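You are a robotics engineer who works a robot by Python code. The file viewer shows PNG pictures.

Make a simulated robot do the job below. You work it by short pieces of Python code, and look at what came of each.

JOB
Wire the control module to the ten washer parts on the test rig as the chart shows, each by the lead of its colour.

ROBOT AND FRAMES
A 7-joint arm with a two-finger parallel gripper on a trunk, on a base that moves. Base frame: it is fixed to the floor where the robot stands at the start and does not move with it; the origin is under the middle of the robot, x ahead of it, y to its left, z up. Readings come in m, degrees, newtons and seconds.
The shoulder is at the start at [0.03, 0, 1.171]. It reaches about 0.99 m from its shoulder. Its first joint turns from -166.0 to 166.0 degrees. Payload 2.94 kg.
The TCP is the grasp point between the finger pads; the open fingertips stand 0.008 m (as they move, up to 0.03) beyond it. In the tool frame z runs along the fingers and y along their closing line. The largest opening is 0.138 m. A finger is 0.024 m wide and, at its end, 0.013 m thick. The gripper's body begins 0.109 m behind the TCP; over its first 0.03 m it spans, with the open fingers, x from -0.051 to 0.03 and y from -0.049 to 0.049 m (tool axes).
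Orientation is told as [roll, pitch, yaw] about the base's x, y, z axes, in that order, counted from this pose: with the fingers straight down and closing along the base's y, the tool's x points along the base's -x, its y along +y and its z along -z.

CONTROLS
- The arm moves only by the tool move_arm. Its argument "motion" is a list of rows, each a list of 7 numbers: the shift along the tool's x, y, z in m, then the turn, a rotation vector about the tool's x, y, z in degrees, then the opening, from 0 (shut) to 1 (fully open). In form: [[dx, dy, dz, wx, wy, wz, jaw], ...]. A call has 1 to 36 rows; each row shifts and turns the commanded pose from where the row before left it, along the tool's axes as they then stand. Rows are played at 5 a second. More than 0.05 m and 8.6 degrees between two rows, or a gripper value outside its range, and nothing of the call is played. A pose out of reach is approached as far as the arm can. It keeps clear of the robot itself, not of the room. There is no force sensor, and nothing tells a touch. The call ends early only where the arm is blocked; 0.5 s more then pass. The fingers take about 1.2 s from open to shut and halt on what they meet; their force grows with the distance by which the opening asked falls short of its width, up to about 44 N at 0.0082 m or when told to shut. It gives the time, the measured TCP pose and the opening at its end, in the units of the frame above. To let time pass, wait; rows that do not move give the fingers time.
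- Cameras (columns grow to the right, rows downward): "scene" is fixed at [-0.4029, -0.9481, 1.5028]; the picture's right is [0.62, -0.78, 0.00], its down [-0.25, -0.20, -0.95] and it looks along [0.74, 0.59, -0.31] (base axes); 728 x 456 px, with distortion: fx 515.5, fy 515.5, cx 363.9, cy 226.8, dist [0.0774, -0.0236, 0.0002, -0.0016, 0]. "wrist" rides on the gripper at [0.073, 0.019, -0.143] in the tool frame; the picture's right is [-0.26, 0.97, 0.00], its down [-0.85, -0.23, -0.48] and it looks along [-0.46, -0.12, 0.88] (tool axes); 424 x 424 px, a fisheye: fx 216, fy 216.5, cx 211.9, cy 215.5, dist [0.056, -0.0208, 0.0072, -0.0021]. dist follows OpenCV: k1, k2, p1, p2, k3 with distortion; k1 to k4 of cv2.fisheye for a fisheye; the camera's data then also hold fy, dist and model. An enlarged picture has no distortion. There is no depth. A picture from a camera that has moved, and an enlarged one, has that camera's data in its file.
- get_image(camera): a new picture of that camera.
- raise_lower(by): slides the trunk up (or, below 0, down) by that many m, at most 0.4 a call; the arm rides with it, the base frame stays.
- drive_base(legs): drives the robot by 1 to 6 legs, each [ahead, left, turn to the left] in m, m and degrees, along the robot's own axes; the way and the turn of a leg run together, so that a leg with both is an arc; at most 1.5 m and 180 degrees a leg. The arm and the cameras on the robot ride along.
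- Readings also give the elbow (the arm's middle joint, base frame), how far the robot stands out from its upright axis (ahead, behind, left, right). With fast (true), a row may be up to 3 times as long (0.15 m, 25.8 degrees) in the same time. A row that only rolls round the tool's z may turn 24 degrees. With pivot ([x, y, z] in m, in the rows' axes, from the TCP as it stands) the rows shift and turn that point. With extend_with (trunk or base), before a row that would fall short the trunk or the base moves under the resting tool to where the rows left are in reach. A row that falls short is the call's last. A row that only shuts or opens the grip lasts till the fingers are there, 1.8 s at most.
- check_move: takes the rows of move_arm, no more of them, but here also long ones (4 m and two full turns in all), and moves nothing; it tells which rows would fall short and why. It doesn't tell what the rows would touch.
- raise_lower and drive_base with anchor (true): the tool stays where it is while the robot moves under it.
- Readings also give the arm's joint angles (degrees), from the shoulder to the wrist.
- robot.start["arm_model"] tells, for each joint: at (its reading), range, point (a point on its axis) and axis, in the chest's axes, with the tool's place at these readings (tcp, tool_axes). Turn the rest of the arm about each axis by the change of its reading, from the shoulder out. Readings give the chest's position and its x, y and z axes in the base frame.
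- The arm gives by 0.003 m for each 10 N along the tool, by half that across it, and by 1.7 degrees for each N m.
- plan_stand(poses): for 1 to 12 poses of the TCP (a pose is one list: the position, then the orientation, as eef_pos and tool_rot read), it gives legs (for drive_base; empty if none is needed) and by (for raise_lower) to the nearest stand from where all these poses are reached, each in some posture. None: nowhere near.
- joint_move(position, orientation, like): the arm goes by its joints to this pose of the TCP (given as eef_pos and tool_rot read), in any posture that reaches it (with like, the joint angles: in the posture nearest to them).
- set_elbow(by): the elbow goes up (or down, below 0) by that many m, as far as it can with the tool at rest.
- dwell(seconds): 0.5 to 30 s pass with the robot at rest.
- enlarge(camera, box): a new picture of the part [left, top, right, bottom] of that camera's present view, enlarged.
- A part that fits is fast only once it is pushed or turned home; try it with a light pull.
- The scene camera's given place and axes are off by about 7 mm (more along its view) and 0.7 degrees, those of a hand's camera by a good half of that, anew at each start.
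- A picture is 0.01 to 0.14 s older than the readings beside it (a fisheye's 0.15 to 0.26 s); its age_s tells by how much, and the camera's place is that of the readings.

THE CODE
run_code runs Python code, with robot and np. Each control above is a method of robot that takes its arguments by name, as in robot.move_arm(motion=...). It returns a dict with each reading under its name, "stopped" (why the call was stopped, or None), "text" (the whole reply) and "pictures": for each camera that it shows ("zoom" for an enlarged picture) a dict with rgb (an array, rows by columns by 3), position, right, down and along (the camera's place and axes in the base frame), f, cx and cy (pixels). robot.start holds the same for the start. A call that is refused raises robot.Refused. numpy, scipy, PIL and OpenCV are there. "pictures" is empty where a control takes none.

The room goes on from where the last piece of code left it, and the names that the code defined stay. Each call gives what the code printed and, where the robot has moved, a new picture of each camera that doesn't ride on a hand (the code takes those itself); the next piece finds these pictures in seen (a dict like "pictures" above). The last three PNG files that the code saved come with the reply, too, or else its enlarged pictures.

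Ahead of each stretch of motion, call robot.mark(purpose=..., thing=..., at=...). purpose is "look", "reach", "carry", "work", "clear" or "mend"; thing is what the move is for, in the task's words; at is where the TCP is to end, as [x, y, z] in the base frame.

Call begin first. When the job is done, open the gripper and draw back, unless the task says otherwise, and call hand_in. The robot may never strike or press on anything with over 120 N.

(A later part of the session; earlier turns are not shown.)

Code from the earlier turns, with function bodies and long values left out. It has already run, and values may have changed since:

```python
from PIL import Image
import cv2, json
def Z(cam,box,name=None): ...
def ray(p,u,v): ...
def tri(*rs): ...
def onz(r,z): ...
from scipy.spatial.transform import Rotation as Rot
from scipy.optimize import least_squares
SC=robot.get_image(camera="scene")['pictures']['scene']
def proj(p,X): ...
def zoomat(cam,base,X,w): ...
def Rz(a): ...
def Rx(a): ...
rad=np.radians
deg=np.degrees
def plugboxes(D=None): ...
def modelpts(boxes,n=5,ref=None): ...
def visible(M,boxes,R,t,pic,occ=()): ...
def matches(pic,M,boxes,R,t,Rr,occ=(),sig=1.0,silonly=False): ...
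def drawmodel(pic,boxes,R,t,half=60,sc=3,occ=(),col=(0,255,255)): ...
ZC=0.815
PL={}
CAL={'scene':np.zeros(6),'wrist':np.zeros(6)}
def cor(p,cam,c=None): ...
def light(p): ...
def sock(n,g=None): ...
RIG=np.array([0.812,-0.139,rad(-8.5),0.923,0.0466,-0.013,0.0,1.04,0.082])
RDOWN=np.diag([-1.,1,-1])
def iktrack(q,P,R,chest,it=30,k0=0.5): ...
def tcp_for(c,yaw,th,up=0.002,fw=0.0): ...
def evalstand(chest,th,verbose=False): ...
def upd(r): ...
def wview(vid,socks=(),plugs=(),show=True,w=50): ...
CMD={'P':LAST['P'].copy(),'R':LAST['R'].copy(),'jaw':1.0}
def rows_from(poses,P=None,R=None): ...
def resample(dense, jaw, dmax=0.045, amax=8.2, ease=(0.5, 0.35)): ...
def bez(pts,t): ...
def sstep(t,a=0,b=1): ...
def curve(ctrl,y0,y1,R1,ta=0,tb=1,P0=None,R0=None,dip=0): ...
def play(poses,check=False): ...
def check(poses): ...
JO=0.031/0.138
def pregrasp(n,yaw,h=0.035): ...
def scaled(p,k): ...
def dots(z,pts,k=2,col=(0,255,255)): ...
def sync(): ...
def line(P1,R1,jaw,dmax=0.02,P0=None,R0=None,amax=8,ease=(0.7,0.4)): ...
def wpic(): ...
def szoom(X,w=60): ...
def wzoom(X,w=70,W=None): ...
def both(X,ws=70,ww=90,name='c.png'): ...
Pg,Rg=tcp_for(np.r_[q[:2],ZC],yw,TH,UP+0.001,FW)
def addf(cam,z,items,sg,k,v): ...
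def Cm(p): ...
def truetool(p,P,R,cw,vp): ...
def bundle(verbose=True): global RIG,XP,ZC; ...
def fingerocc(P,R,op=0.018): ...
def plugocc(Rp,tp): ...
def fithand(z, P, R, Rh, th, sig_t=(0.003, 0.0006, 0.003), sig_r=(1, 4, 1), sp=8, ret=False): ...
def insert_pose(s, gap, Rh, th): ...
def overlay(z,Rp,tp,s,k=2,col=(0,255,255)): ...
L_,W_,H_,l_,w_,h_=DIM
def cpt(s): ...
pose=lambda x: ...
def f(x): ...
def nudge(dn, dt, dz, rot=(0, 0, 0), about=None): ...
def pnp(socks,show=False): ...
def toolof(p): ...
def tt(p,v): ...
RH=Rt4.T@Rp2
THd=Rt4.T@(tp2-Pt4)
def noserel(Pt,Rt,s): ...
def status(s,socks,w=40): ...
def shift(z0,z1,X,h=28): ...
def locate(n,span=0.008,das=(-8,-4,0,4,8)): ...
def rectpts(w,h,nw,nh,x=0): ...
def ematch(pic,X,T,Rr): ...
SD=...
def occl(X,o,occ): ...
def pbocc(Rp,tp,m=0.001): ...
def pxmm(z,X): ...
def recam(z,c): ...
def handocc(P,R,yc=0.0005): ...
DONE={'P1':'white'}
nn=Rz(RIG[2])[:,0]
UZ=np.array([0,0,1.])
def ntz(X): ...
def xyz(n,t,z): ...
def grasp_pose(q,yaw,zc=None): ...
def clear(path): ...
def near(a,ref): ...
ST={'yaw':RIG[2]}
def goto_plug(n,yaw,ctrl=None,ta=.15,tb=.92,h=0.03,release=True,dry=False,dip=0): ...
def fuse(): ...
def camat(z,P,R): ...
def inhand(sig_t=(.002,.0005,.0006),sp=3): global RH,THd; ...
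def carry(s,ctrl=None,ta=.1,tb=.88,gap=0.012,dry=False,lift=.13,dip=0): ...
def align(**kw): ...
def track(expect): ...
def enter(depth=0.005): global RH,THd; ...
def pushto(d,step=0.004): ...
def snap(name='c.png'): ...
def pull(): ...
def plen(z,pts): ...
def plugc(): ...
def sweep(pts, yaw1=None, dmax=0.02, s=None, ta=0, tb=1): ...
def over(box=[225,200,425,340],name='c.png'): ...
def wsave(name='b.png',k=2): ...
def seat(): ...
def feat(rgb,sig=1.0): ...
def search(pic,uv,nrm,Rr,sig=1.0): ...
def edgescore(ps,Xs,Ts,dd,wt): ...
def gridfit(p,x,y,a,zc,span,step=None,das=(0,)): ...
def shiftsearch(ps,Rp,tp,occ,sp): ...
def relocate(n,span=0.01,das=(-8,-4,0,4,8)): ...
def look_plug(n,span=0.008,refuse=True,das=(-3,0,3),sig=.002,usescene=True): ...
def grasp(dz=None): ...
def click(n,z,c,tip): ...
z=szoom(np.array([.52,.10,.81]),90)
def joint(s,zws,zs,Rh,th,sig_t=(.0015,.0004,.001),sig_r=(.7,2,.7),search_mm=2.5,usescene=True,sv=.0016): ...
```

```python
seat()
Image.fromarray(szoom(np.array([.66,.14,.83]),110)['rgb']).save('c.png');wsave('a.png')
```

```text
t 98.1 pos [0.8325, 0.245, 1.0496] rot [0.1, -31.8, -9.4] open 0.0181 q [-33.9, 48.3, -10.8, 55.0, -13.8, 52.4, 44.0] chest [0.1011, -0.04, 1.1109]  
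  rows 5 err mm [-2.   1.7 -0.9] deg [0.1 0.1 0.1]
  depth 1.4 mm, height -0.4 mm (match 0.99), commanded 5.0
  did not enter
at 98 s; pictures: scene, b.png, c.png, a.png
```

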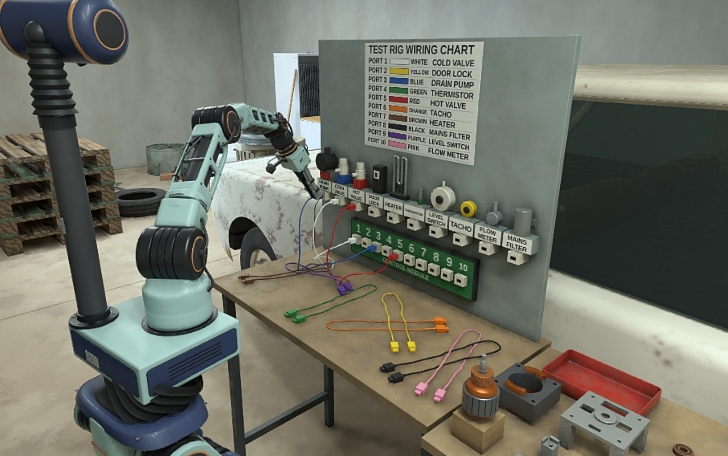

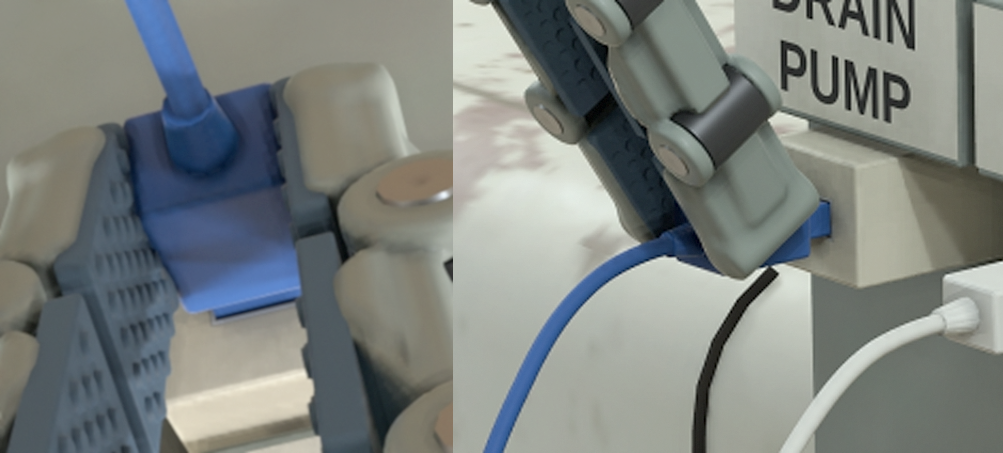

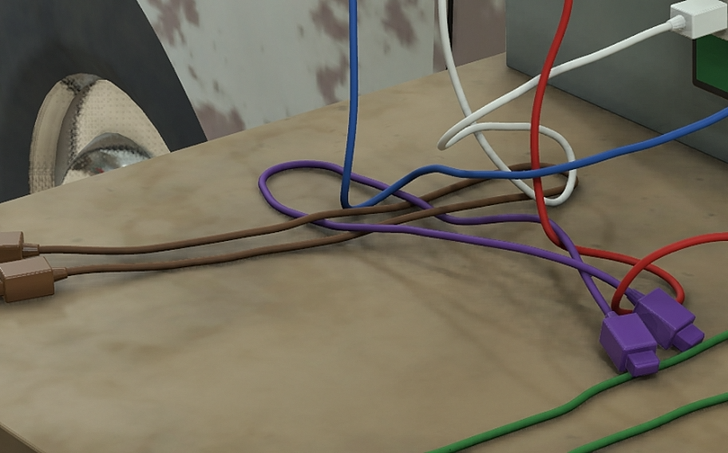

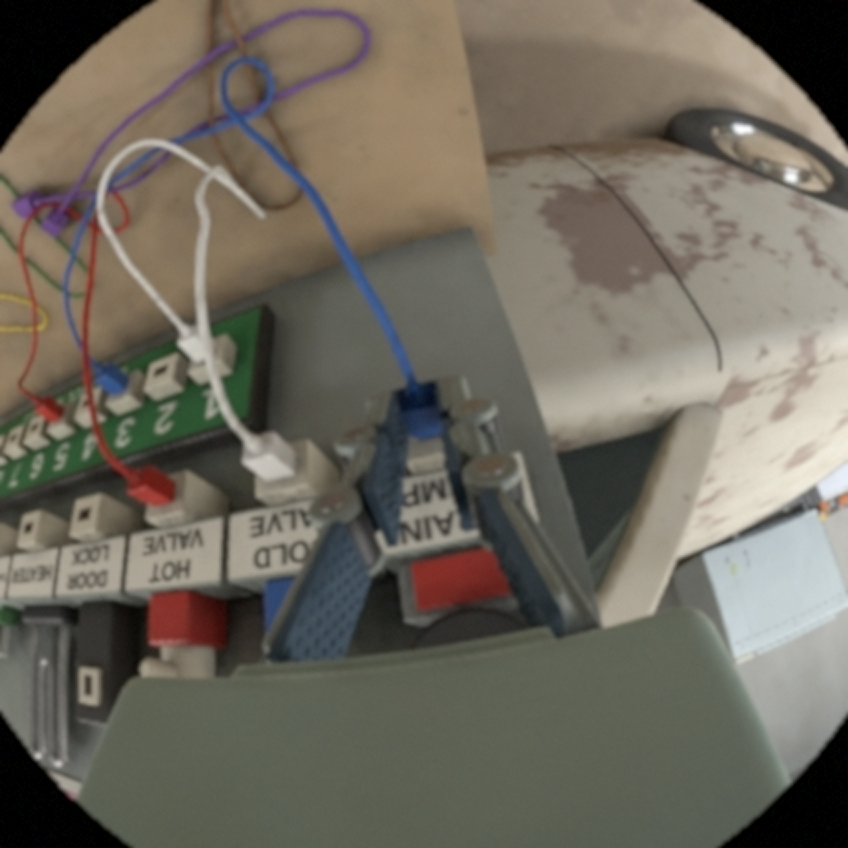

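```python
def home():
    d=pushto(0.015)
    if 0.004<d<0.0074: d=pushto(0.0175)
    snap('b.png')
    if d<0.0072: print('  not home');return False
    return pull()>0.0072
def seat():
    d=enter()
    if d<0.0009: snap('b.png');print('  did not enter');return False
    return home()
d=pushto(0.009)
if d>0.003: home()
else: snap('b.png')
```

```text
t 98.9 pos [0.8343, 0.2439, 1.0502] rot [0.0, -31.7, -9.5] open 0.0181 q [-33.5, 48.9, -10.6, 53.9, -13.5, 53.0, 43.6] chest [0.1003, -0.0395, 1.1087]  
  rows 2 err mm [-4.2  1.2 -0.3] deg [ 0.   0.3 -0. ]
  depth 3.9 mm, height -0.4 mm (match 0.99), commanded 9.0
t 99.8 pos [0.8384, 0.2443, 1.05] rot [-0.1, -31.6, -9.5] open 0.0181 q [-33.0, 50.1, -10.4, 51.6, -13.3, 54.1, 43.0] chest [0.0999, -0.0396, 1.1087]  
  rows 2 err mm [-6.   2.6 -0.5] deg [-0.   0.4 -0.1]
  depth 8.4 mm, height -0.2 mm (match 0.99), commanded 15.0
t 100.4 pos [0.8379, 0.2441, 1.0495] rot [0.2, -32.2, -9.4] open 0.0181 q [-33.6, 48.6, -10.8, 54.5, -13.8, 51.8, 43.8] chest [0.1016, -0.04, 1.1095]  
  rows 2 err mm [ 2.4  0.9 -1. ] deg [ 0.1 -0.3  0.2]
  depth 8.2 mm, height -0.8 mm (match 0.99), commanded 6.0
  holds
at 100 s; pictures: scene, b.png
```

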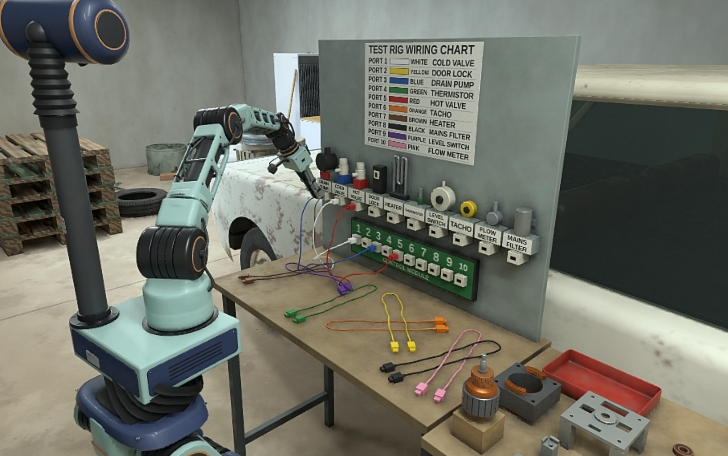

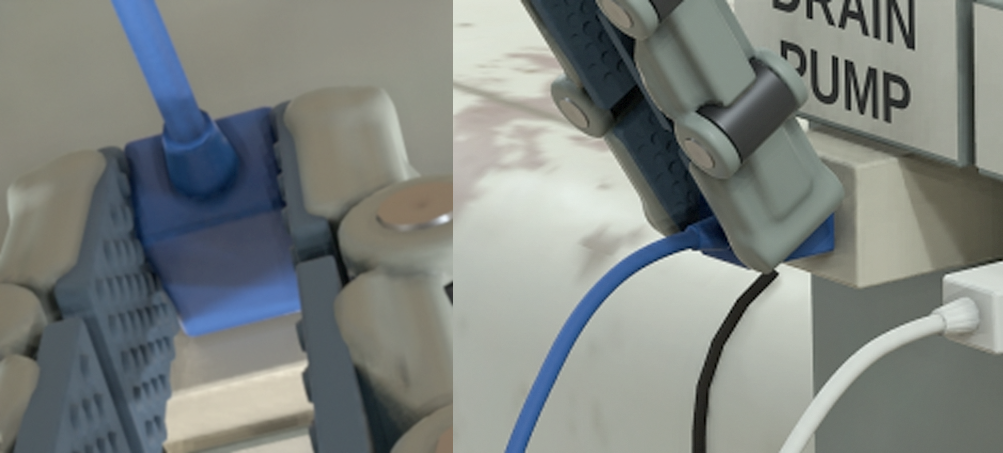

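```python
def flush(socks,name='b.png'):
    Rr_=Rz(RIG[2]);B=plugboxes()[:1];M=modelpts(B,8);tiles=[]
    for s in socks:
        t0=sock(s)-nn*(L_/2);z=szoom(t0,30);ps=scaled(z,min(1,5/pxmm(z,t0)));x=np.zeros(3);oc=plugocc(Rr_,t0)
        for n in DONE:
            if n!=s: oc+=pbocc(Rr_,sock(n)-nn*.012)
        for Rr in(6,4,2,2):
            idx,tg,nr,w=matches(ps,M,B,Rr_,t0+Rr_@x,Rr,oc,silonly=True)
            def f(x): r=((proj(ps,M[0][idx]@Rr_.T+t0+Rr_@x)-tg)*nr).sum(1)*w;return np.r_[np.sign(r)*np.sqrt(np.log1p(r*r)),x/[.003,.0001,.0005]]
            x=least_squares(f,x,x_scale=1e-3).x
        print(s,DONE.get(s),'n offset mm',np.round(x*1e3,2));t=cv2.resize(drawmodel(z,B,Rr_,t0+Rr_@x,int(30*pxmm(z,t0)),1,oc),(280,280));t=(255*(t/255.)**.75).astype(np.uint8);cv2.putText(t,s,(2,15),0,.5,(255,255,0));tiles.append(t)
    while len(tiles)%5: tiles.append(np.zeros((280,280,3),np.uint8))
    Image.fromarray(np.vstack([np.hstack(tiles[i:i+5]) for i in range(0,len(tiles),5)])).save(name)
flush(['P1','P3','P5','U2','U3'],'a.png')
z=szoom(np.array([.66,.14,.83]),110);W=wpic()
def tp_(uv,zz=ZC-.004): return onz(ray(z,*uv),zz)
for nm,uv in dict(bluetouch=(347,207),pbight=(262,180),B1p1=(305,218),B2p1=(365,231),B1p2=(415,200),B2p2=(437,213),brbight=(578,178),redhook=(553,237),p1p2=(580,266)).items(): print(nm,tp_(uv),ntz(tp_(uv)))
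zz=szoom(np.array([.56,.28,.81]),60);Image.fromarray(zz['rgb']).save('c.png')
for v in(120,60,0):
    r=ray(z,350+(120-v)*.02,v);best=min(((tri(r,ray(W,u/2,w/2))) for u,w in zip(np.interp(np.linspace(0,4,200),range(5),[228,255,300,345,385]),np.interp(np.linspace(0,4,200),range(5),[100,140,185,250,335]))),key=lambda t:t[1][0]);print(best[0],ntz(best[0]),best[1][0])
```

```text
P1 white n offset mm [-0.25 -0.    0.  ]
P3 blue n offset mm [-0.74  0.    0.13]
P5 red n offset mm [-0.22  0.   -0.12]
U2 white n offset mm [-0.42 -0.   -0.13]
U3 red n offset mm [-0.37 -0.   -0.11]
bluetouch [0.7193 0.2144 0.8021] [-0.1506  0.33    0.8021]
pbight [0.7161 0.2736 0.8021] [-0.1634  0.3879  0.8021]
B1p1 [0.696  0.2209 0.8021] [-0.1747  0.3327  0.8021]
B2p1 [0.7038 0.1859 0.8021] [-0.1613  0.2994  0.8021]
B1p2 [0.7479 0.1939 0.8021] [-0.1191  0.3144  0.8021]
B2p2 [0.7431 0.1736 0.8021] [-0.1206  0.2936  0.8021]
brbight [0.8227 0.1484 0.8021] [-0.0379  0.2815  0.8021]
redhook [0.7584 0.108  0.8021] [-0.0949  0.2313  0.8021]
p1p2 [0.7409 0.0744 0.8021] [-0.1067  0.1953  0.8021]
[0.7244 0.2013 0.8558] [-0.1435  0.3179  0.8558] 0.01020528159906943
[0.7253 0.2074 0.8844] [-0.1436  0.3241  0.8844] 0.0046396019258418105
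[0.7278 0.2139 0.9126] [-0.1421  0.3309  0.9126] 5.420718371707585e-05
at 100 s; pictures: a.png, c.png
```

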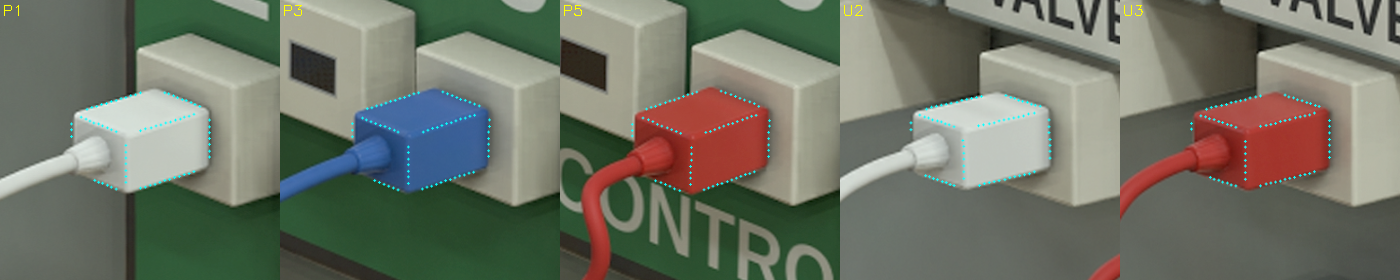

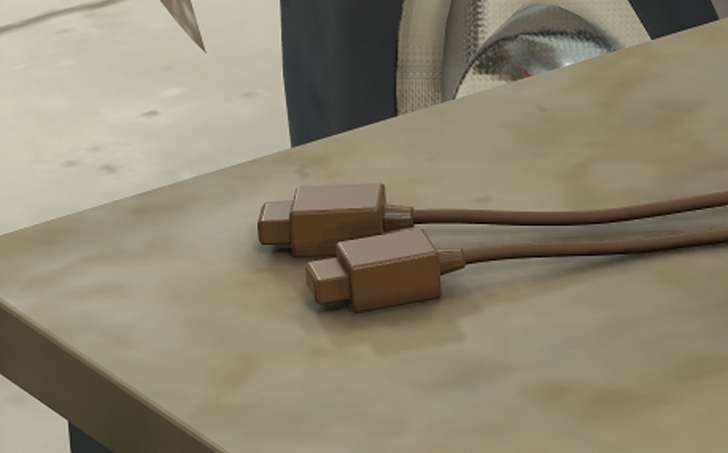

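```python
click('brown2',zz,(388,267),(314,284));click('brown1',zz,(338,218),(262,225))
CMD['P']=CMD['P']+Rz(RIG[2])@[-.001,0,0]
Pg,Rg=grasp_pose(PL['brown1'],PL['brown1'][2])
goto_plug('brown1',PL['brown1'][2],ctrl=[CMD['P']+[-.15,.02,.03],Pg+[-.05,.03,.16]],ta=.1,tb=.9);look_plug('brown1')
```

```text
brown2 moved mm [-1.  -1.6] deg -8.5 score 0.56
[0.5527 0.2656] 152.38854379596916
brown1 moved mm [-0.7 -0.8] deg -6.8 score 0.48
Traceback (most recent call last):
  File "code63", line 2, in <module>
    click('brown2',zz,(388,267),(314,284));click('brown1',zz,(338,218),(262,225))
                                           ~~~~~^^^^^^^^^^^^^^^^^^^^^^^^^^^^^^^^^
  File "code57", line 3, in click
    A=onz(ray(z,*c),ZC);Bn=onz(ray(z,*tip),ZC);PL[n]=np.r_[A[:2],np.arctan2(*(Bn-A)[[1,0]])];relocate(n,0.006,(-12,-8,-4,0,4,8,12));print(PL[n][:2],deg(PL[n][2]))
                                                                                             ~~~~~~~~^^^^^^^^^^^^^^^^^^^^^^^^^^^^^^
  File "code52", line 3, in relocate
    q,sc,im=locate(n,span,das);Image.fromarray(im).save('b.png');assert sc>0.5;PL[n]=q
                                                                        ^^^^^^
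AssertionError
at 100 s; pictures: b.png
```

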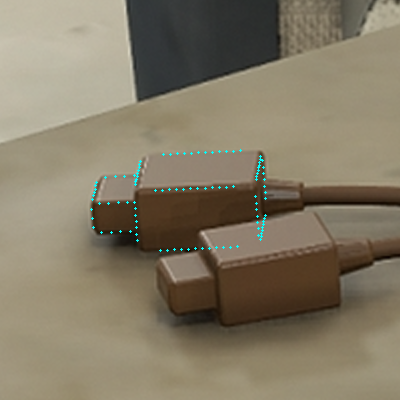

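```python
q,sc,im=locate('brown1',0.006,(-12,-8,-4,0,4));PL['brown1']=np.r_[q[:2],q[2]+rad(3)];print(PL['brown1'],deg(PL['brown1'][2]))
CMD['P']=CMD['P']+Rz(RIG[2])@[-.001,0,0]
Pg,Rg=grasp_pose(PL['brown1'],PL['brown1'][2])
goto_plug('brown1',PL['brown1'][2],ctrl=[CMD['P']+[-.15,.02,.03],Pg+[-.05,.03,.16]],ta=.1,tb=.9);look_plug('brown1',das=(-8,-4,0,4,8))
over([235,185,415,335],'b.png')
```

```text
brown1 moved mm [-0.7 -0.8] deg -6.8 score 0.48
[0.5651 0.3016 2.4235] 138.85800568691974
25 rows
max n, min z {'wrist': (np.float64(-0.114), np.float64(1.033)), 'body': (np.float64(-0.045), np.float64(0.926)), 'cam': (np.float64(-0.15), np.float64(0.923)), 'tip': (np.float64(-0.006), np.float64(0.821))}
check: every row is in reach
t 101.7 pos [0.8242, 0.2451, 1.0701] rot [-0.2, -32.0, -9.1] open 0.0307 q [-34.6, 46.1, -11.0, 55.8, -14.1, 53.6, 43.8] chest [0.1024, -0.0403, 1.1095]  
  rows 3 err mm [ 1.2 -0.1  0.9] deg [-0.2 -0.   0.3]
t 106.4 pos [0.5863, 0.2851, 0.8624] rot [-0.1, -32.1, 139.0] open 0.0307 q [4.1, 65.5, 48.1, 74.3, -14.5, 65.6, -104.8] chest [0.1023, -0.0403, 1.1095]  
  rows 22 err mm [ 2.6 -0.9 -0.2] deg [0.1 0.  0.1]
fuse: cmd [-0.7  1.   0.3] read [1.9 0.1 0.1] pic [-1.2 -1.1 -0.4]
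brown1 wrist - scene mm [-4.3 -1.6] deg -4.1 score 0.48
  free-height fit: offset mm [-1.7 -1.9 -2.6] yaw 134.6
at 106 s; pictures: scene, c.png, b.png
```

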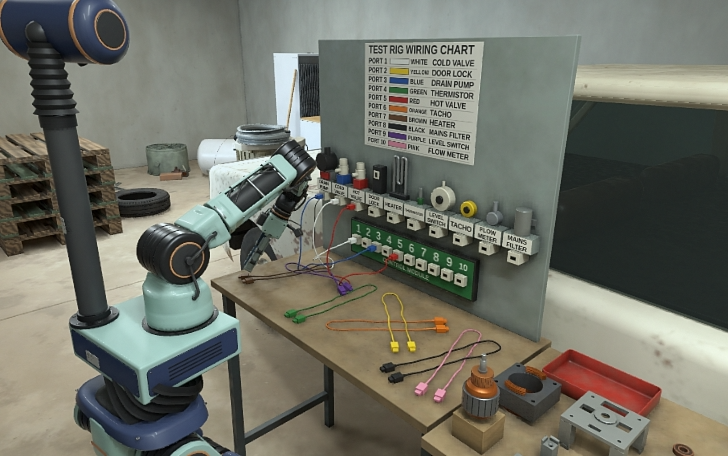

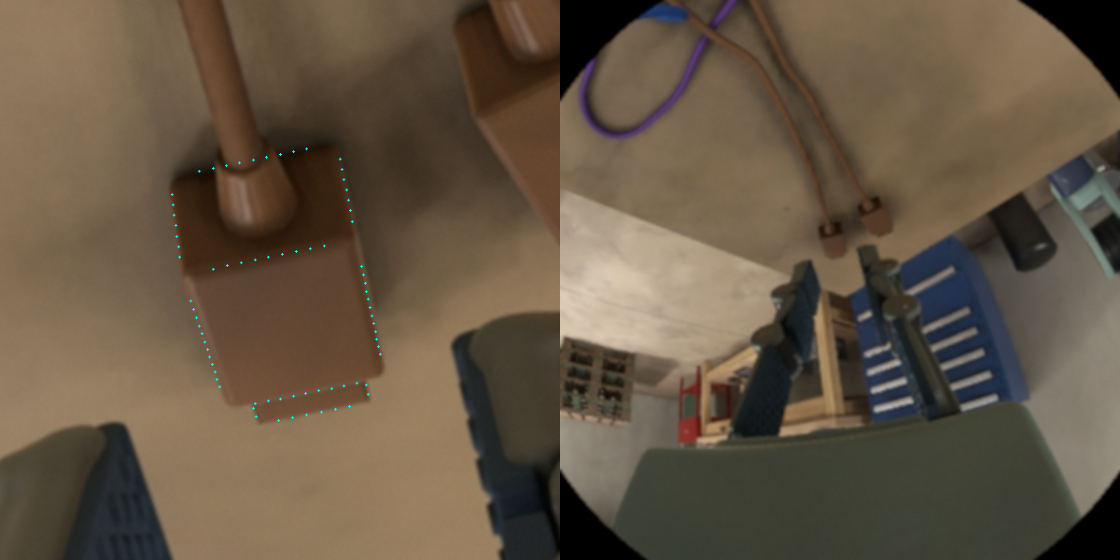

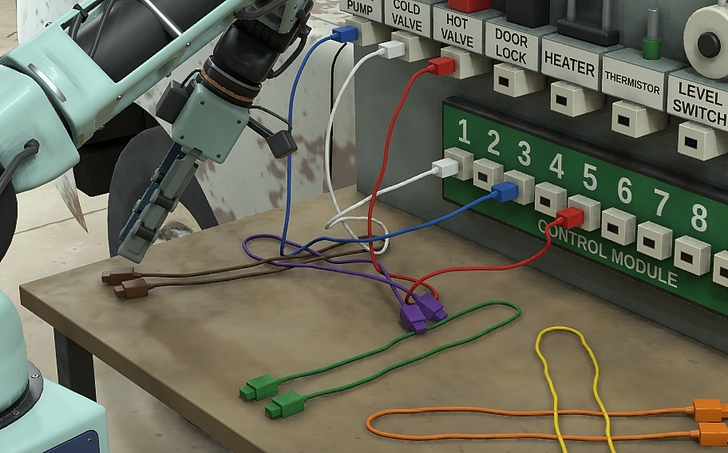

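```python
def grasp(dz=None,jaw=JO,side=0.0):
    n=ST['plug'];x=ST['x'];yaw=near(x[3],ST['yaw']);cam=camat(robot.get_image(camera='wrist')['pictures']['wrist'],CMD['P'],CMD['R'])['position']
    if dz is None: dz=np.clip(0.55*(x[2]-ZC),-.004,.003)
    c=onz((cam,x[:3]-cam),ZC+dz);Pg,Rg=grasp_pose(c,yaw,c[2]);Pg=Pg+Rg[:,1]*side+Rz(yaw)[:,0]*0.0005;print('  grasp dz',round(dz*1e3,1))
    path=line(Pg,Rg,jaw,0.014,ease=(.9,.45));play(path+[(Pg,Rg,0.0)]);ST['yaw']=yaw
    return inhand(sig_t=(.0015,.0005,.001))
grasp(jaw=0.026/0.138,side=-0.0007)
c=plugc()
sweep([c+[-.01,0,.09],[.54,.22,ZC+.13],[.57,.05,ZC+.12],[.62,-.07,ZC+.12]],yaw1=rad(35),s='P7',dmax=0.028,ta=.12)
over([235,185,415,335])
```

```text
grasp dz -1.4
t 108.1 pos [0.5806, 0.2904, 0.8311] rot [0.1, -32.1, 134.8] open 0.0181 q [4.1, 67.1, 46.6, 76.9, -14.4, 59.5, -102.4] chest [0.1023, -0.0402, 1.1095]  
  rows 4 err mm [-0.3  0.5 -0.1] deg [0.  0.1 0.2]
in hand [ 18.    0.3 -25.4] [-0.1  0.5  0.2]
18 rows
max n, min z {'wrist': (np.float64(-0.124), np.float64(1.015)), 'body': (np.float64(-0.181), np.float64(0.908)), 'cam': (np.float64(-0.162), np.float64(0.904)), 'tip': (np.float64(-0.183), np.float64(0.802))}
check: every row is in reach
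t 112.3 pos [0.6046, -0.0808, 0.9546] rot [-0.5, -32.0, 35.2] open 0.0184 q [62.6, 25.2, 50.5, 126.3, 19.1, 17.5, -70.7] chest [0.1004, -0.0403, 1.1116]  
  rows 18 err mm [-0.8 -0.3  3.1] deg [-0.3 -0.2 -0.1]
at 112 s; pictures: scene, b.png, c.png
```

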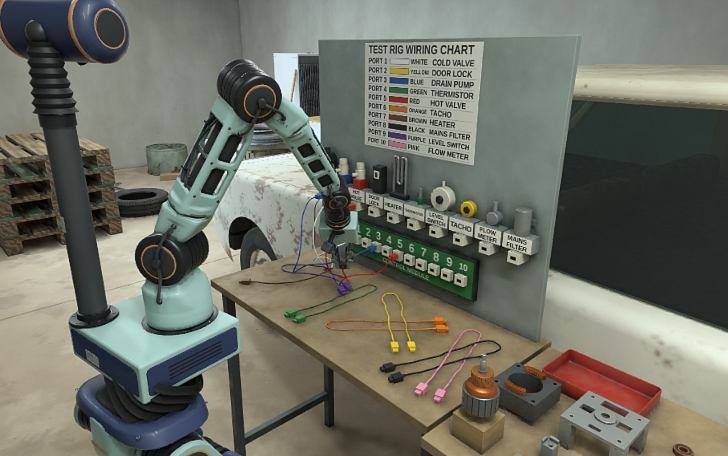

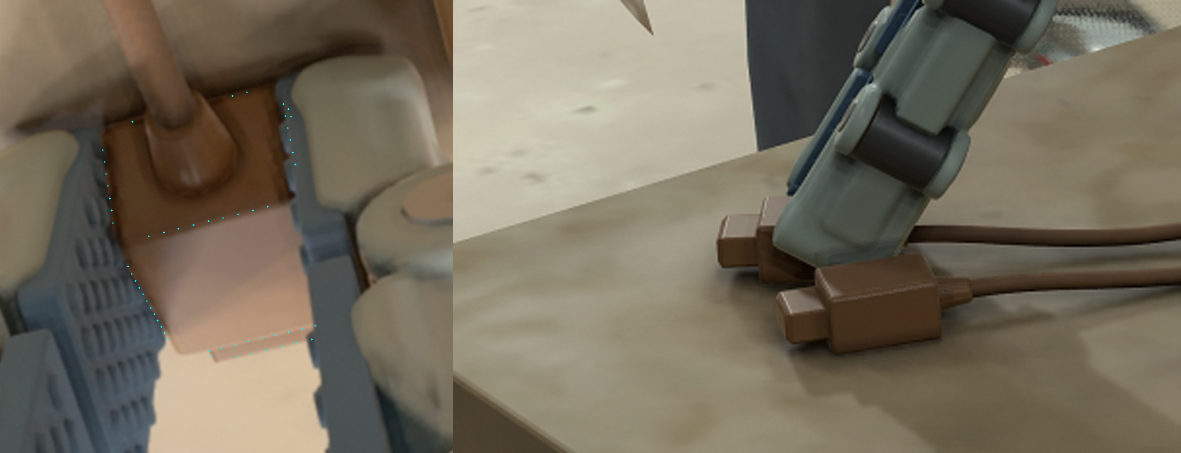

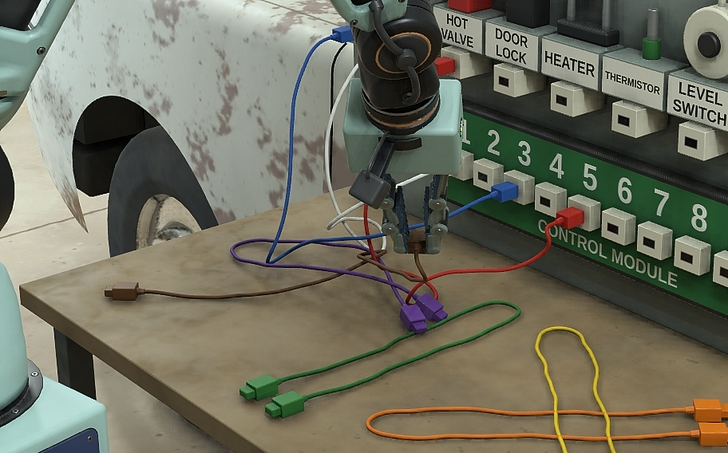

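```python
Pi,Ri=insert_pose('P7',0.012,RH,THd)
J=carry('P7',ctrl=[CMD['P']+[.03,-.06,0],Pi-nn*.08+UZ*.005],ta=0.0,tb=.8)
over([235,205,415,335],'b.png')
```

```text
9 rows 35 -> -9
max n, min z {'wrist': (np.float64(-0.137), np.float64(1.099)), 'body': (np.float64(-0.055), np.float64(0.992)), 'cam': (np.float64(-0.175), np.float64(0.988)), 'tip': (np.float64(-0.015), np.float64(0.888))}
check: every row is in reach
t 114.8 pos [0.7528, -0.1985, 0.932] rot [-0.1, -32.8, -9.2] open 0.0184 q [14.7, 34.0, -1.4, 102.6, 21.4, 11.6, -26.1] chest [0.1004, -0.0403, 1.1116]  
  rows 9 err mm [-0.2  0.1  2.5] deg [-0.3 -0.2  0.2]
  scene shift mm [0.5 0. ]
P7 nose mm [-12.85   0.09   2.88] ang [-0.1 -1.1  0.5] | v [-1.4 -0.1 -1.1] [0.1  0.05 0.03] | hand [ 0.7  0.1 -0.5] [-0.1 -1.   0.3] n [('s', 17), ('s', 76), ('s', 71), ('p', 34), ('q', 9)]
  true-cmd [-1.6 -0.2  3. ] in hand [ 18.6   0.4 -26. ]
at 115 s; pictures: scene, c.png, b.png
```

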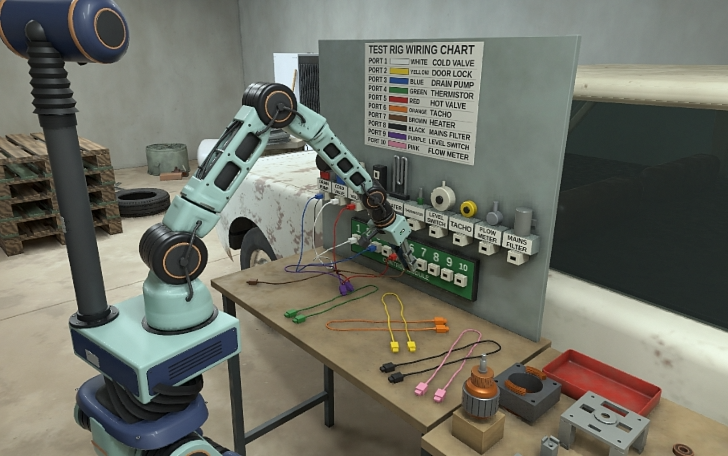

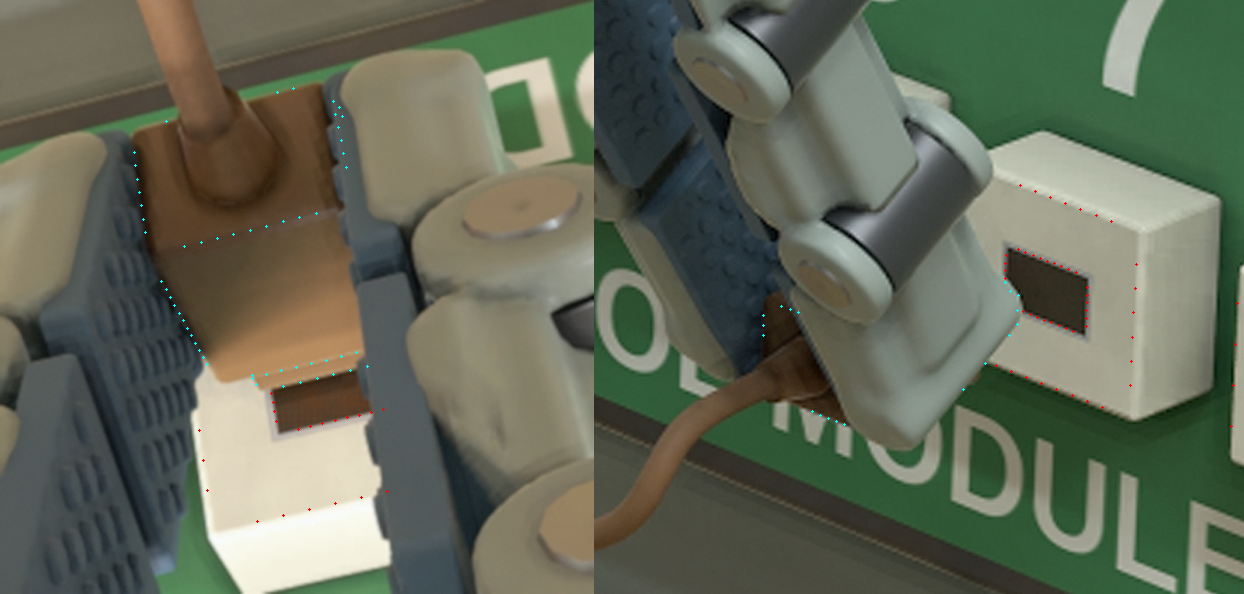

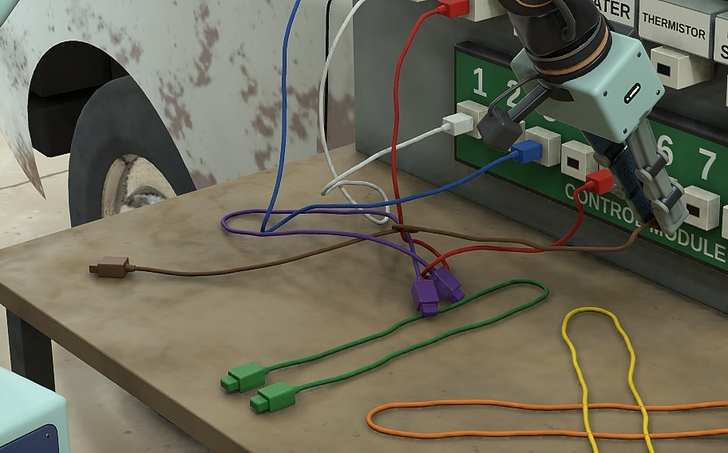

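```python
seat()
zt=szoom(np.array([.70,.09,.82]),75);Image.fromarray(cv2.resize(zt['rgb'],None,fx=1.6,fy=1.6,interpolation=cv2.INTER_CUBIC)).save('c.png');wsave('a.png')
```

```text
t 116.5 pos [0.7676, -0.1987, 0.9301] rot [0.0, -31.8, -9.7] open 0.0184 q [12.2, 36.5, -4.2, 98.1, 20.8, 14.8, -23.8] chest [0.1008, -0.0403, 1.1115]  
  rows 5 err mm [-3.3  2.7  3. ] deg [-0.2  0.2  0.2]
  depth 1.3 mm, height 1.1 mm (match 0.99), commanded 5.0
t 117.3 pos [0.7751, -0.202, 0.9289] rot [0.0, -31.4, -10.0] open 0.0179 q [11.3, 37.6, -5.3, 95.9, 20.5, 16.3, -22.8] chest [0.1005, -0.0402, 1.1115]  
  rows 3 err mm [-5.6  1.   1.8] deg [-0.1  0.6 -0.1]
  depth 9.5 mm, height 1.2 mm (match 0.99), commanded 15.0
t 118.0 pos [0.7747, -0.2013, 0.9296] rot [-0.2, -32.4, -9.8] open 0.0179 q [12.1, 36.9, -4.2, 97.5, 20.8, 14.1, -23.6] chest [0.1033, -0.0415, 1.1131]  
  rows 2 err mm [2.9 0.3 2.5] deg [-0.5 -0.3 -0. ]
  depth 8.9 mm, height 0.6 mm (match 0.99), commanded 6.0
  holds
at 118 s; pictures: scene, b.png, c.png, a.png
```

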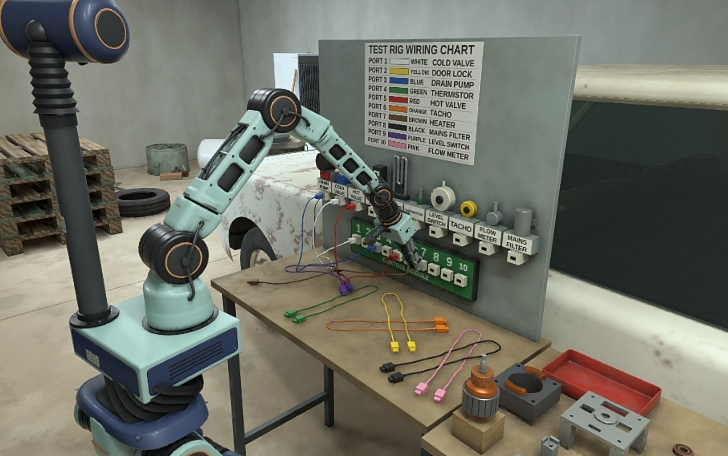

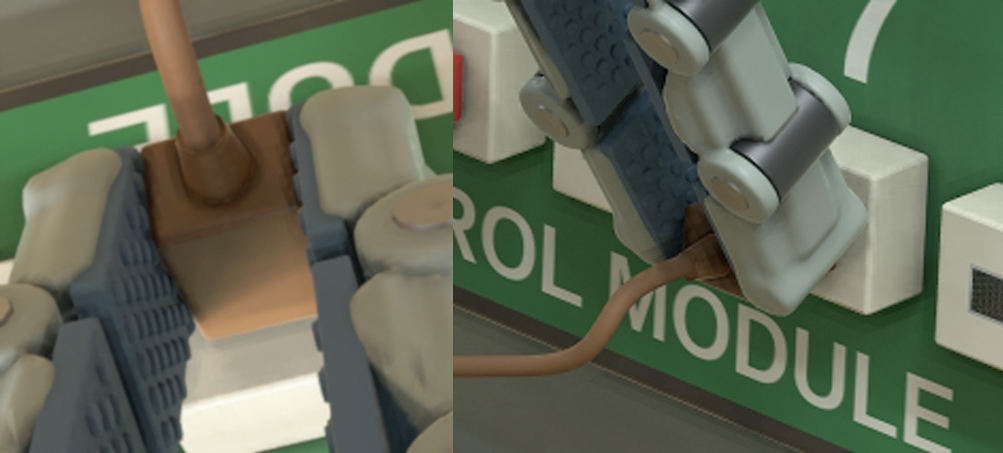

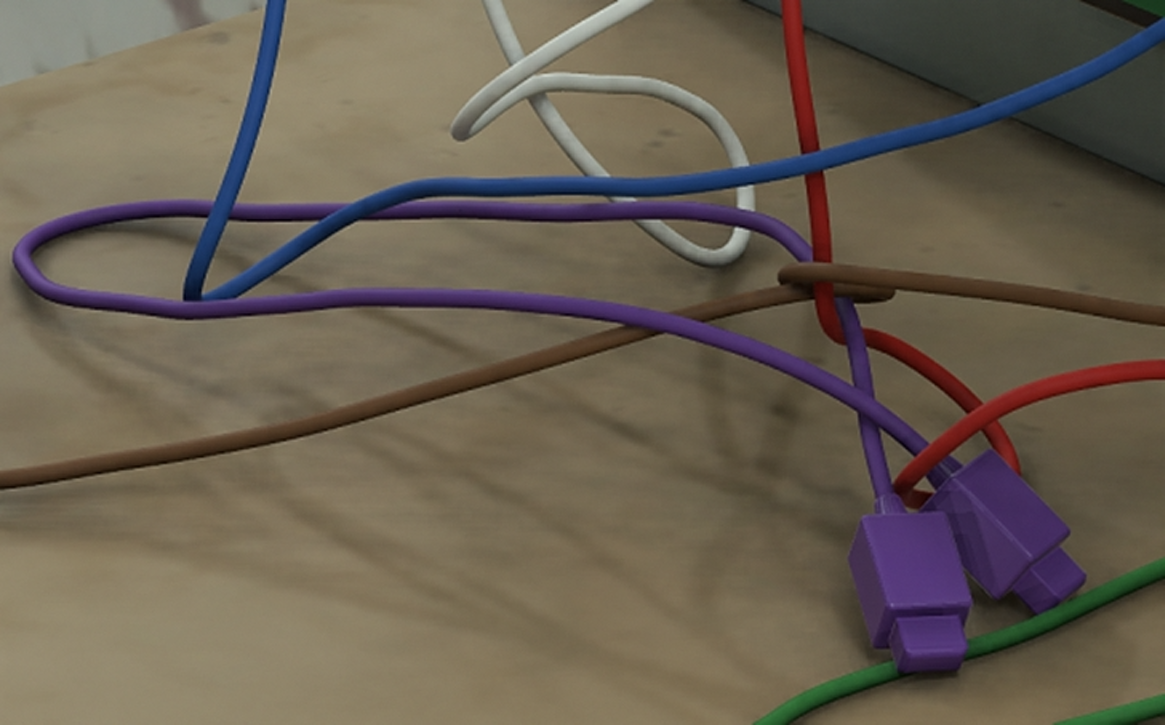

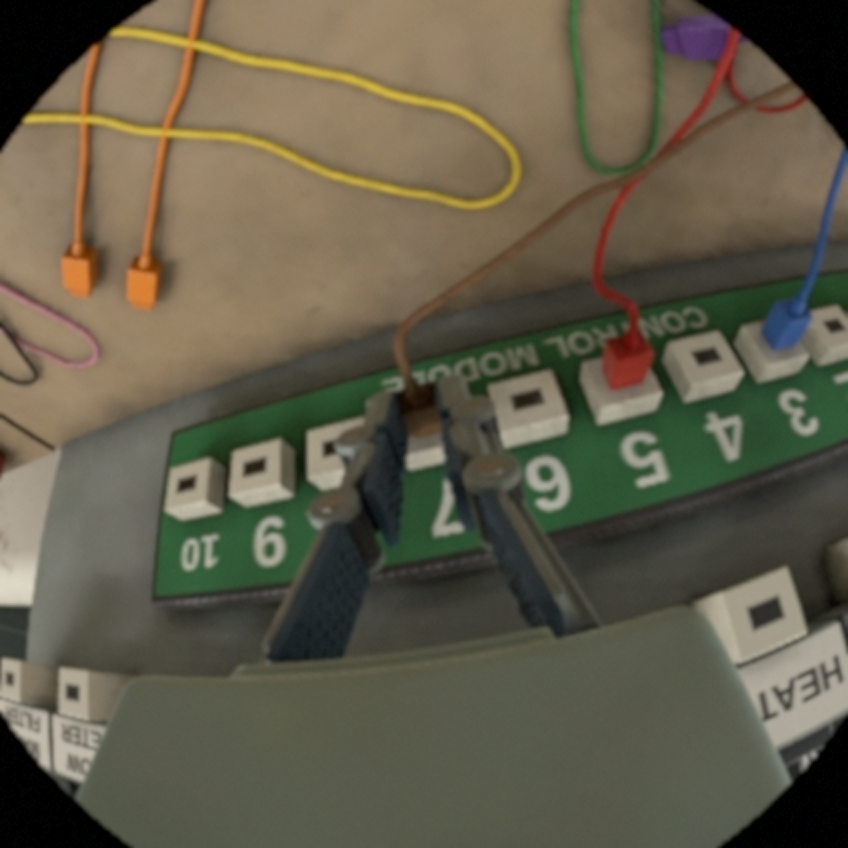

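```python
p1px=np.array([(935,465),(865,405),(800,372),(740,346),(660,322),(560,305),(450,297),(340,298),(200,308),(80,300),(22,260)])/1.6
for uv in p1px: print(uv,[np.round(onz(ray(zt,*uv),h)[:2],3).tolist() for h in(.805,.825,.845)])
W=wpic()
for a_,b_,nm in [((1057,590),(332,20),'p1 nose'),((1000,520),(350,19),'p1 body'),((905,490),(369,17),'hook')]: print(nm,tri(ray(zt,*(np.array(a_)/1.6)),ray(W,*b_)))
Sc=cor(SC,'scene')
for uv in[(211,280.5),(322,246.5)]: print('table corner',onz(ray(Sc,*uv),ZC-.0067))
zz=szoom(np.array([.60,.27,.81]),90);Image.fromarray(zz['rgb']).save('c.png')
Image.fromarray(cv2.resize(Z('wrist',[304,0,424,120])['rgb'],None,fx=2,fy=2)).save('b.png')
```

```text
[584.375 290.625] [[0.736, 0.026], [0.703, -0.002], [0.671, -0.03]]
[540.625 253.125] [[0.749, 0.057], [0.716, 0.028], [0.683, -0.001]]
[500.  232.5] [[0.753, 0.078], [0.72, 0.049], [0.687, 0.019]]
[462.5  216.25] [[0.755, 0.097], [0.722, 0.067], [0.689, 0.037]]
[412.5  201.25] [[0.753, 0.119], [0.72, 0.088], [0.687, 0.057]]
[350.    190.625] [[0.746, 0.141], [0.713, 0.11], [0.681, 0.079]]
[281.25  185.625] [[0.734, 0.163], [0.702, 0.131], [0.669, 0.099]]
[212.5  186.25] [[0.719, 0.18], [0.687, 0.148], [0.655, 0.116]]
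[125.  192.5] [[0.696, 0.2], [0.665, 0.167], [0.633, 0.134]]
[ 50.  187.5] [[0.683, 0.223], [0.652, 0.189], [0.621, 0.156]]
[ 13.75 162.5 ] [[0.69, 0.248], [0.658, 0.214], [0.627, 0.18]]
p1 nose (array([ 0.7092, -0.0313,  0.8034]), [np.float64(0.00239982715027173), np.float64(0.0023998271502719323)])
p1 body (array([ 0.7068, -0.0183,  0.8155]), [np.float64(0.0023502651728269067), np.float64(0.0023502651728270706)])
hook (array([0.7079, 0.0072, 0.8135]), [np.float64(0.002841710735612649), np.float64(0.0028417107356128323)])
table corner [0.4871 0.3719 0.7994]
table corner [0.9321 0.3052 0.7994]
at 118 s; pictures: c.png, b.png
```

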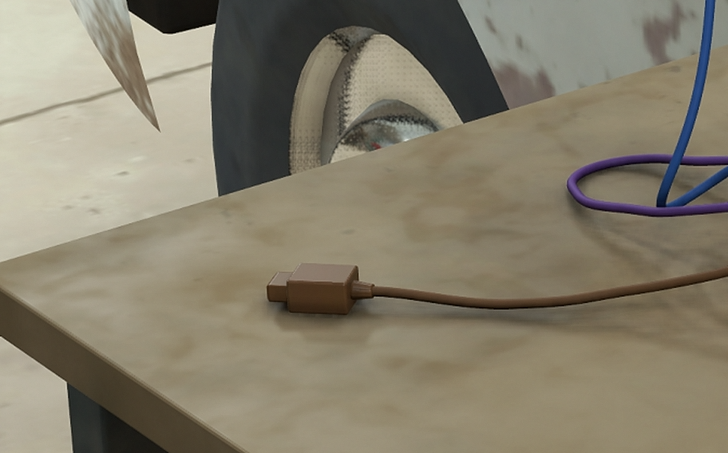

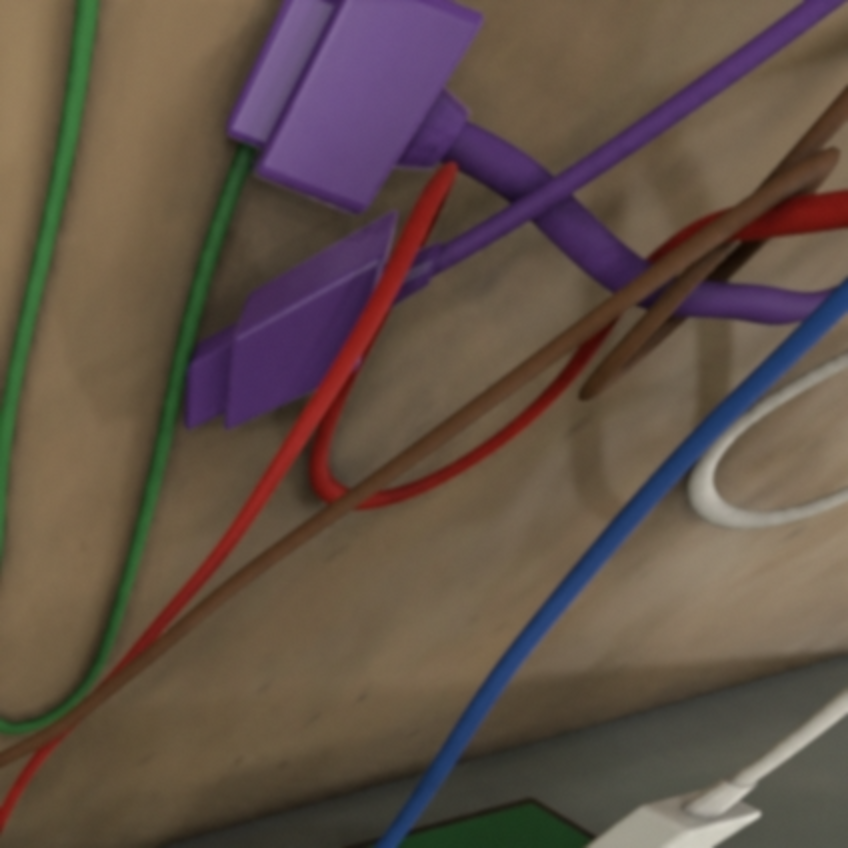

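```python
zw_=cor(Z('wrist',[304,0,424,120]),'wrist')
def poly(pts,n=300):
    pts=np.array(pts,float);s=np.r_[0,np.cumsum(np.linalg.norm(np.diff(pts,axis=0),axis=1))];t=np.linspace(0,s[-1],n);return np.c_[np.interp(t,s,pts[:,0]),np.interp(t,s,pts[:,1])]
def tricurve(za,pa,zb_,pb):
    rb=[ray(zb_,*u) for u in poly(pb)];out=[]
    for uv in pa:
        r=ray(za,*uv);X,e=min((tri(r,q) for q in rb),key=lambda t:t[1][0]);out.append(X);print(np.round(uv),X,np.round(ntz(X),3),round(e[0]*1e3,1))
    return np.array(out)
C1=tricurve(zt,p1px[:6],zw_,np.array([(420,268),(540,200),(640,135),(740,68),(840,3),(1000,-100)])/2)
print('red leg');tricurve(zt,np.array([(822,320),(820,230),(810,150)])/1.6,zw_,np.array([(655,255),(700,222),(780,215),(848,205),(1100,190)])/2)
print('brown');tricurve(zt,np.array([(790,272),(900,278),(1000,292),(1160,315)])/1.6,zw_,np.array([(835,158),(740,222),(600,320),(400,465),(220,590),(60,725)])/2)
```

```text
[584. 291.] [0.7054 0.0002 0.8237] [-0.13   0.116  0.824] 0.0
[541. 253.] [0.7014 0.0151 0.8339] [-0.136  0.13   0.834] 0.0
[500. 232.] [0.6982 0.0297 0.8381] [-0.142  0.144  0.838] 0.0
[462. 216.] [0.6963 0.0441 0.8403] [-0.146  0.158  0.84 ] 0.0
[412. 201.] [0.6979 0.0642 0.8359] [-0.148  0.178  0.836] 4.0
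[350. 191.] [0.7027 0.0905 0.8241] [-0.147  0.205  0.824] 11.5
red leg
[514. 200.] [0.7177 0.0408 0.8396] [-0.124  0.158  0.84 ] 0.0
[512. 144.] [0.7156 0.0392 0.8607] [-0.126  0.157  0.861] 0.0
[506.  94.] [0.7163 0.0424 0.8772] [-0.126  0.16   0.877] 0.0
brown
[494. 170.] [0.7128 0.0444 0.8502] [-0.13   0.161  0.85 ] 0.8
[562. 174.] [0.7132 0.0159 0.8574] [-0.125  0.133  0.857] 0.0
[625. 182.] [ 0.718  -0.0062  0.859 ] [-0.116  0.112  0.859] 0.1
[725. 197.] [ 0.7252 -0.0416  0.8613] [-0.103  0.078  0.861] 0.1
at 118 s; pictures: 527_zoom.png
```

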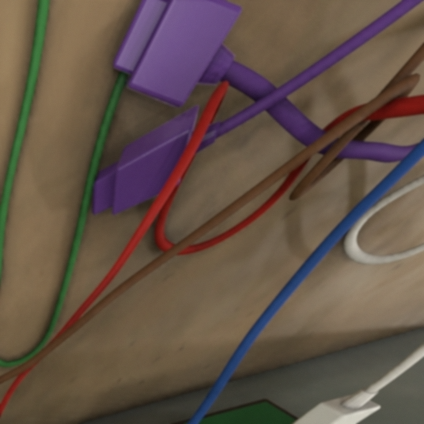

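```python
CMD['P']=CMD['P']+Rz(RIG[2])@[-.001,0,.002]
def goto_pose(P1,R1,yaw,ctrl,jaw,thing,purpose='reach',at=None,ta=.12,tb=.92,release=True):
    P0=CMD['P'];R0=CMD['R'];Pa=P0-R0[:,2]*0.022 if release else P0
    dense=curve(list(ctrl)+[P1],ST['yaw'],yaw,R1,ta,tb,P0=Pa)
    path=([(P0,R0,JO),(P0-R0[:,2]*.008,R0,JO),(Pa,R0,JO)] if release else [])+resample(dense,lambda t:JO+(jaw-JO)*sstep(t,.3,.8),0.035,8.2,ease=(.7,.35))
    print(len(path),'rows');clear(path);r=check(path);assert 'every row is in reach' in r['text']
    if release: robot.mark(purpose="clear",thing=ST.get('thing','plug'),at=Pa.tolist());play(path[:3]);path=path[3:]
    robot.mark(purpose=purpose,thing=thing,at=(P1 if at is None else at).tolist());play(path);ST['yaw']=yaw
G=onz(ray(zt,450/1.6,297/1.6),0.838);print(G,ntz(G))
yc=rad(110);Rc=Rz(yc)@Rx(rad(-15))@RDOWN;Pc=G-Rc[:,2]*0.026;JC=0.022/0.138
goto_pose(Pc-Rc[:,2]*.045,Rc,yc,[CMD['P']-nn*.13+UZ*.06,Pc-nn*.09+UZ*.14],JC,"purple lead, to draw it out of the red one",at=Pc)
W=camat(fuse(),CMD['P'],CMD['R']);zw_=camat(zoomat('wrist',W,G,170),CMD['P'],CMD['R']);zt=szoom(np.array([.68,.09,.84]),75)
Image.fromarray(cv2.resize(zw_['rgb'],None,fx=2,fy=2,interpolation=cv2.INTER_CUBIC)).save('b.png');Image.fromarray(cv2.resize(zt['rgb'],None,fx=1.6,fy=1.6,interpolation=cv2.INTER_CUBIC)).save('c.png');wsave('a.png')
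```

```text
[0.6807 0.1099 0.838 ] [-0.1718  0.2207  0.838 ]
22 rows
max n, min z {'wrist': (np.float64(-0.117), np.float64(1.1)), 'body': (np.float64(-0.036), np.float64(0.982)), 'cam': (np.float64(-0.156), np.float64(0.989)), 'tip': (np.float64(0.003), np.float64(0.862))}
check: every row is in reach
t 119.4 pos [0.7587, -0.1986, 0.9495] rot [0.1, -32.1, -10.1] open 0.0306 q [12.1, 33.4, -4.5, 99.9, 20.5, 15.7, -23.4] chest [0.1006, -0.0398, 1.1121]  
  rows 3 err mm [-0.7  0.9  1.8] deg [-0.2 -0.1 -0.2]
t 123.7 pos [0.6649, 0.1042, 0.9043] rot [-15.0, 0.1, 109.8] open 0.022 q [0.1, 32.9, 18.6, 105.3, -17.9, 29.3, -81.0] chest [0.1021, -0.0399, 1.1104]  
  rows 19 err mm [ 1.5  0.6 -2.3] deg [-0.1 -0.  -0.2]
fuse: cmd [-0.9 -0.2  1.3] read [ 0.6  0.4 -0.9] pic [ 0.2 -0.3 -0.4]
at 124 s; pictures: scene, b.png, c.png, a.png
```

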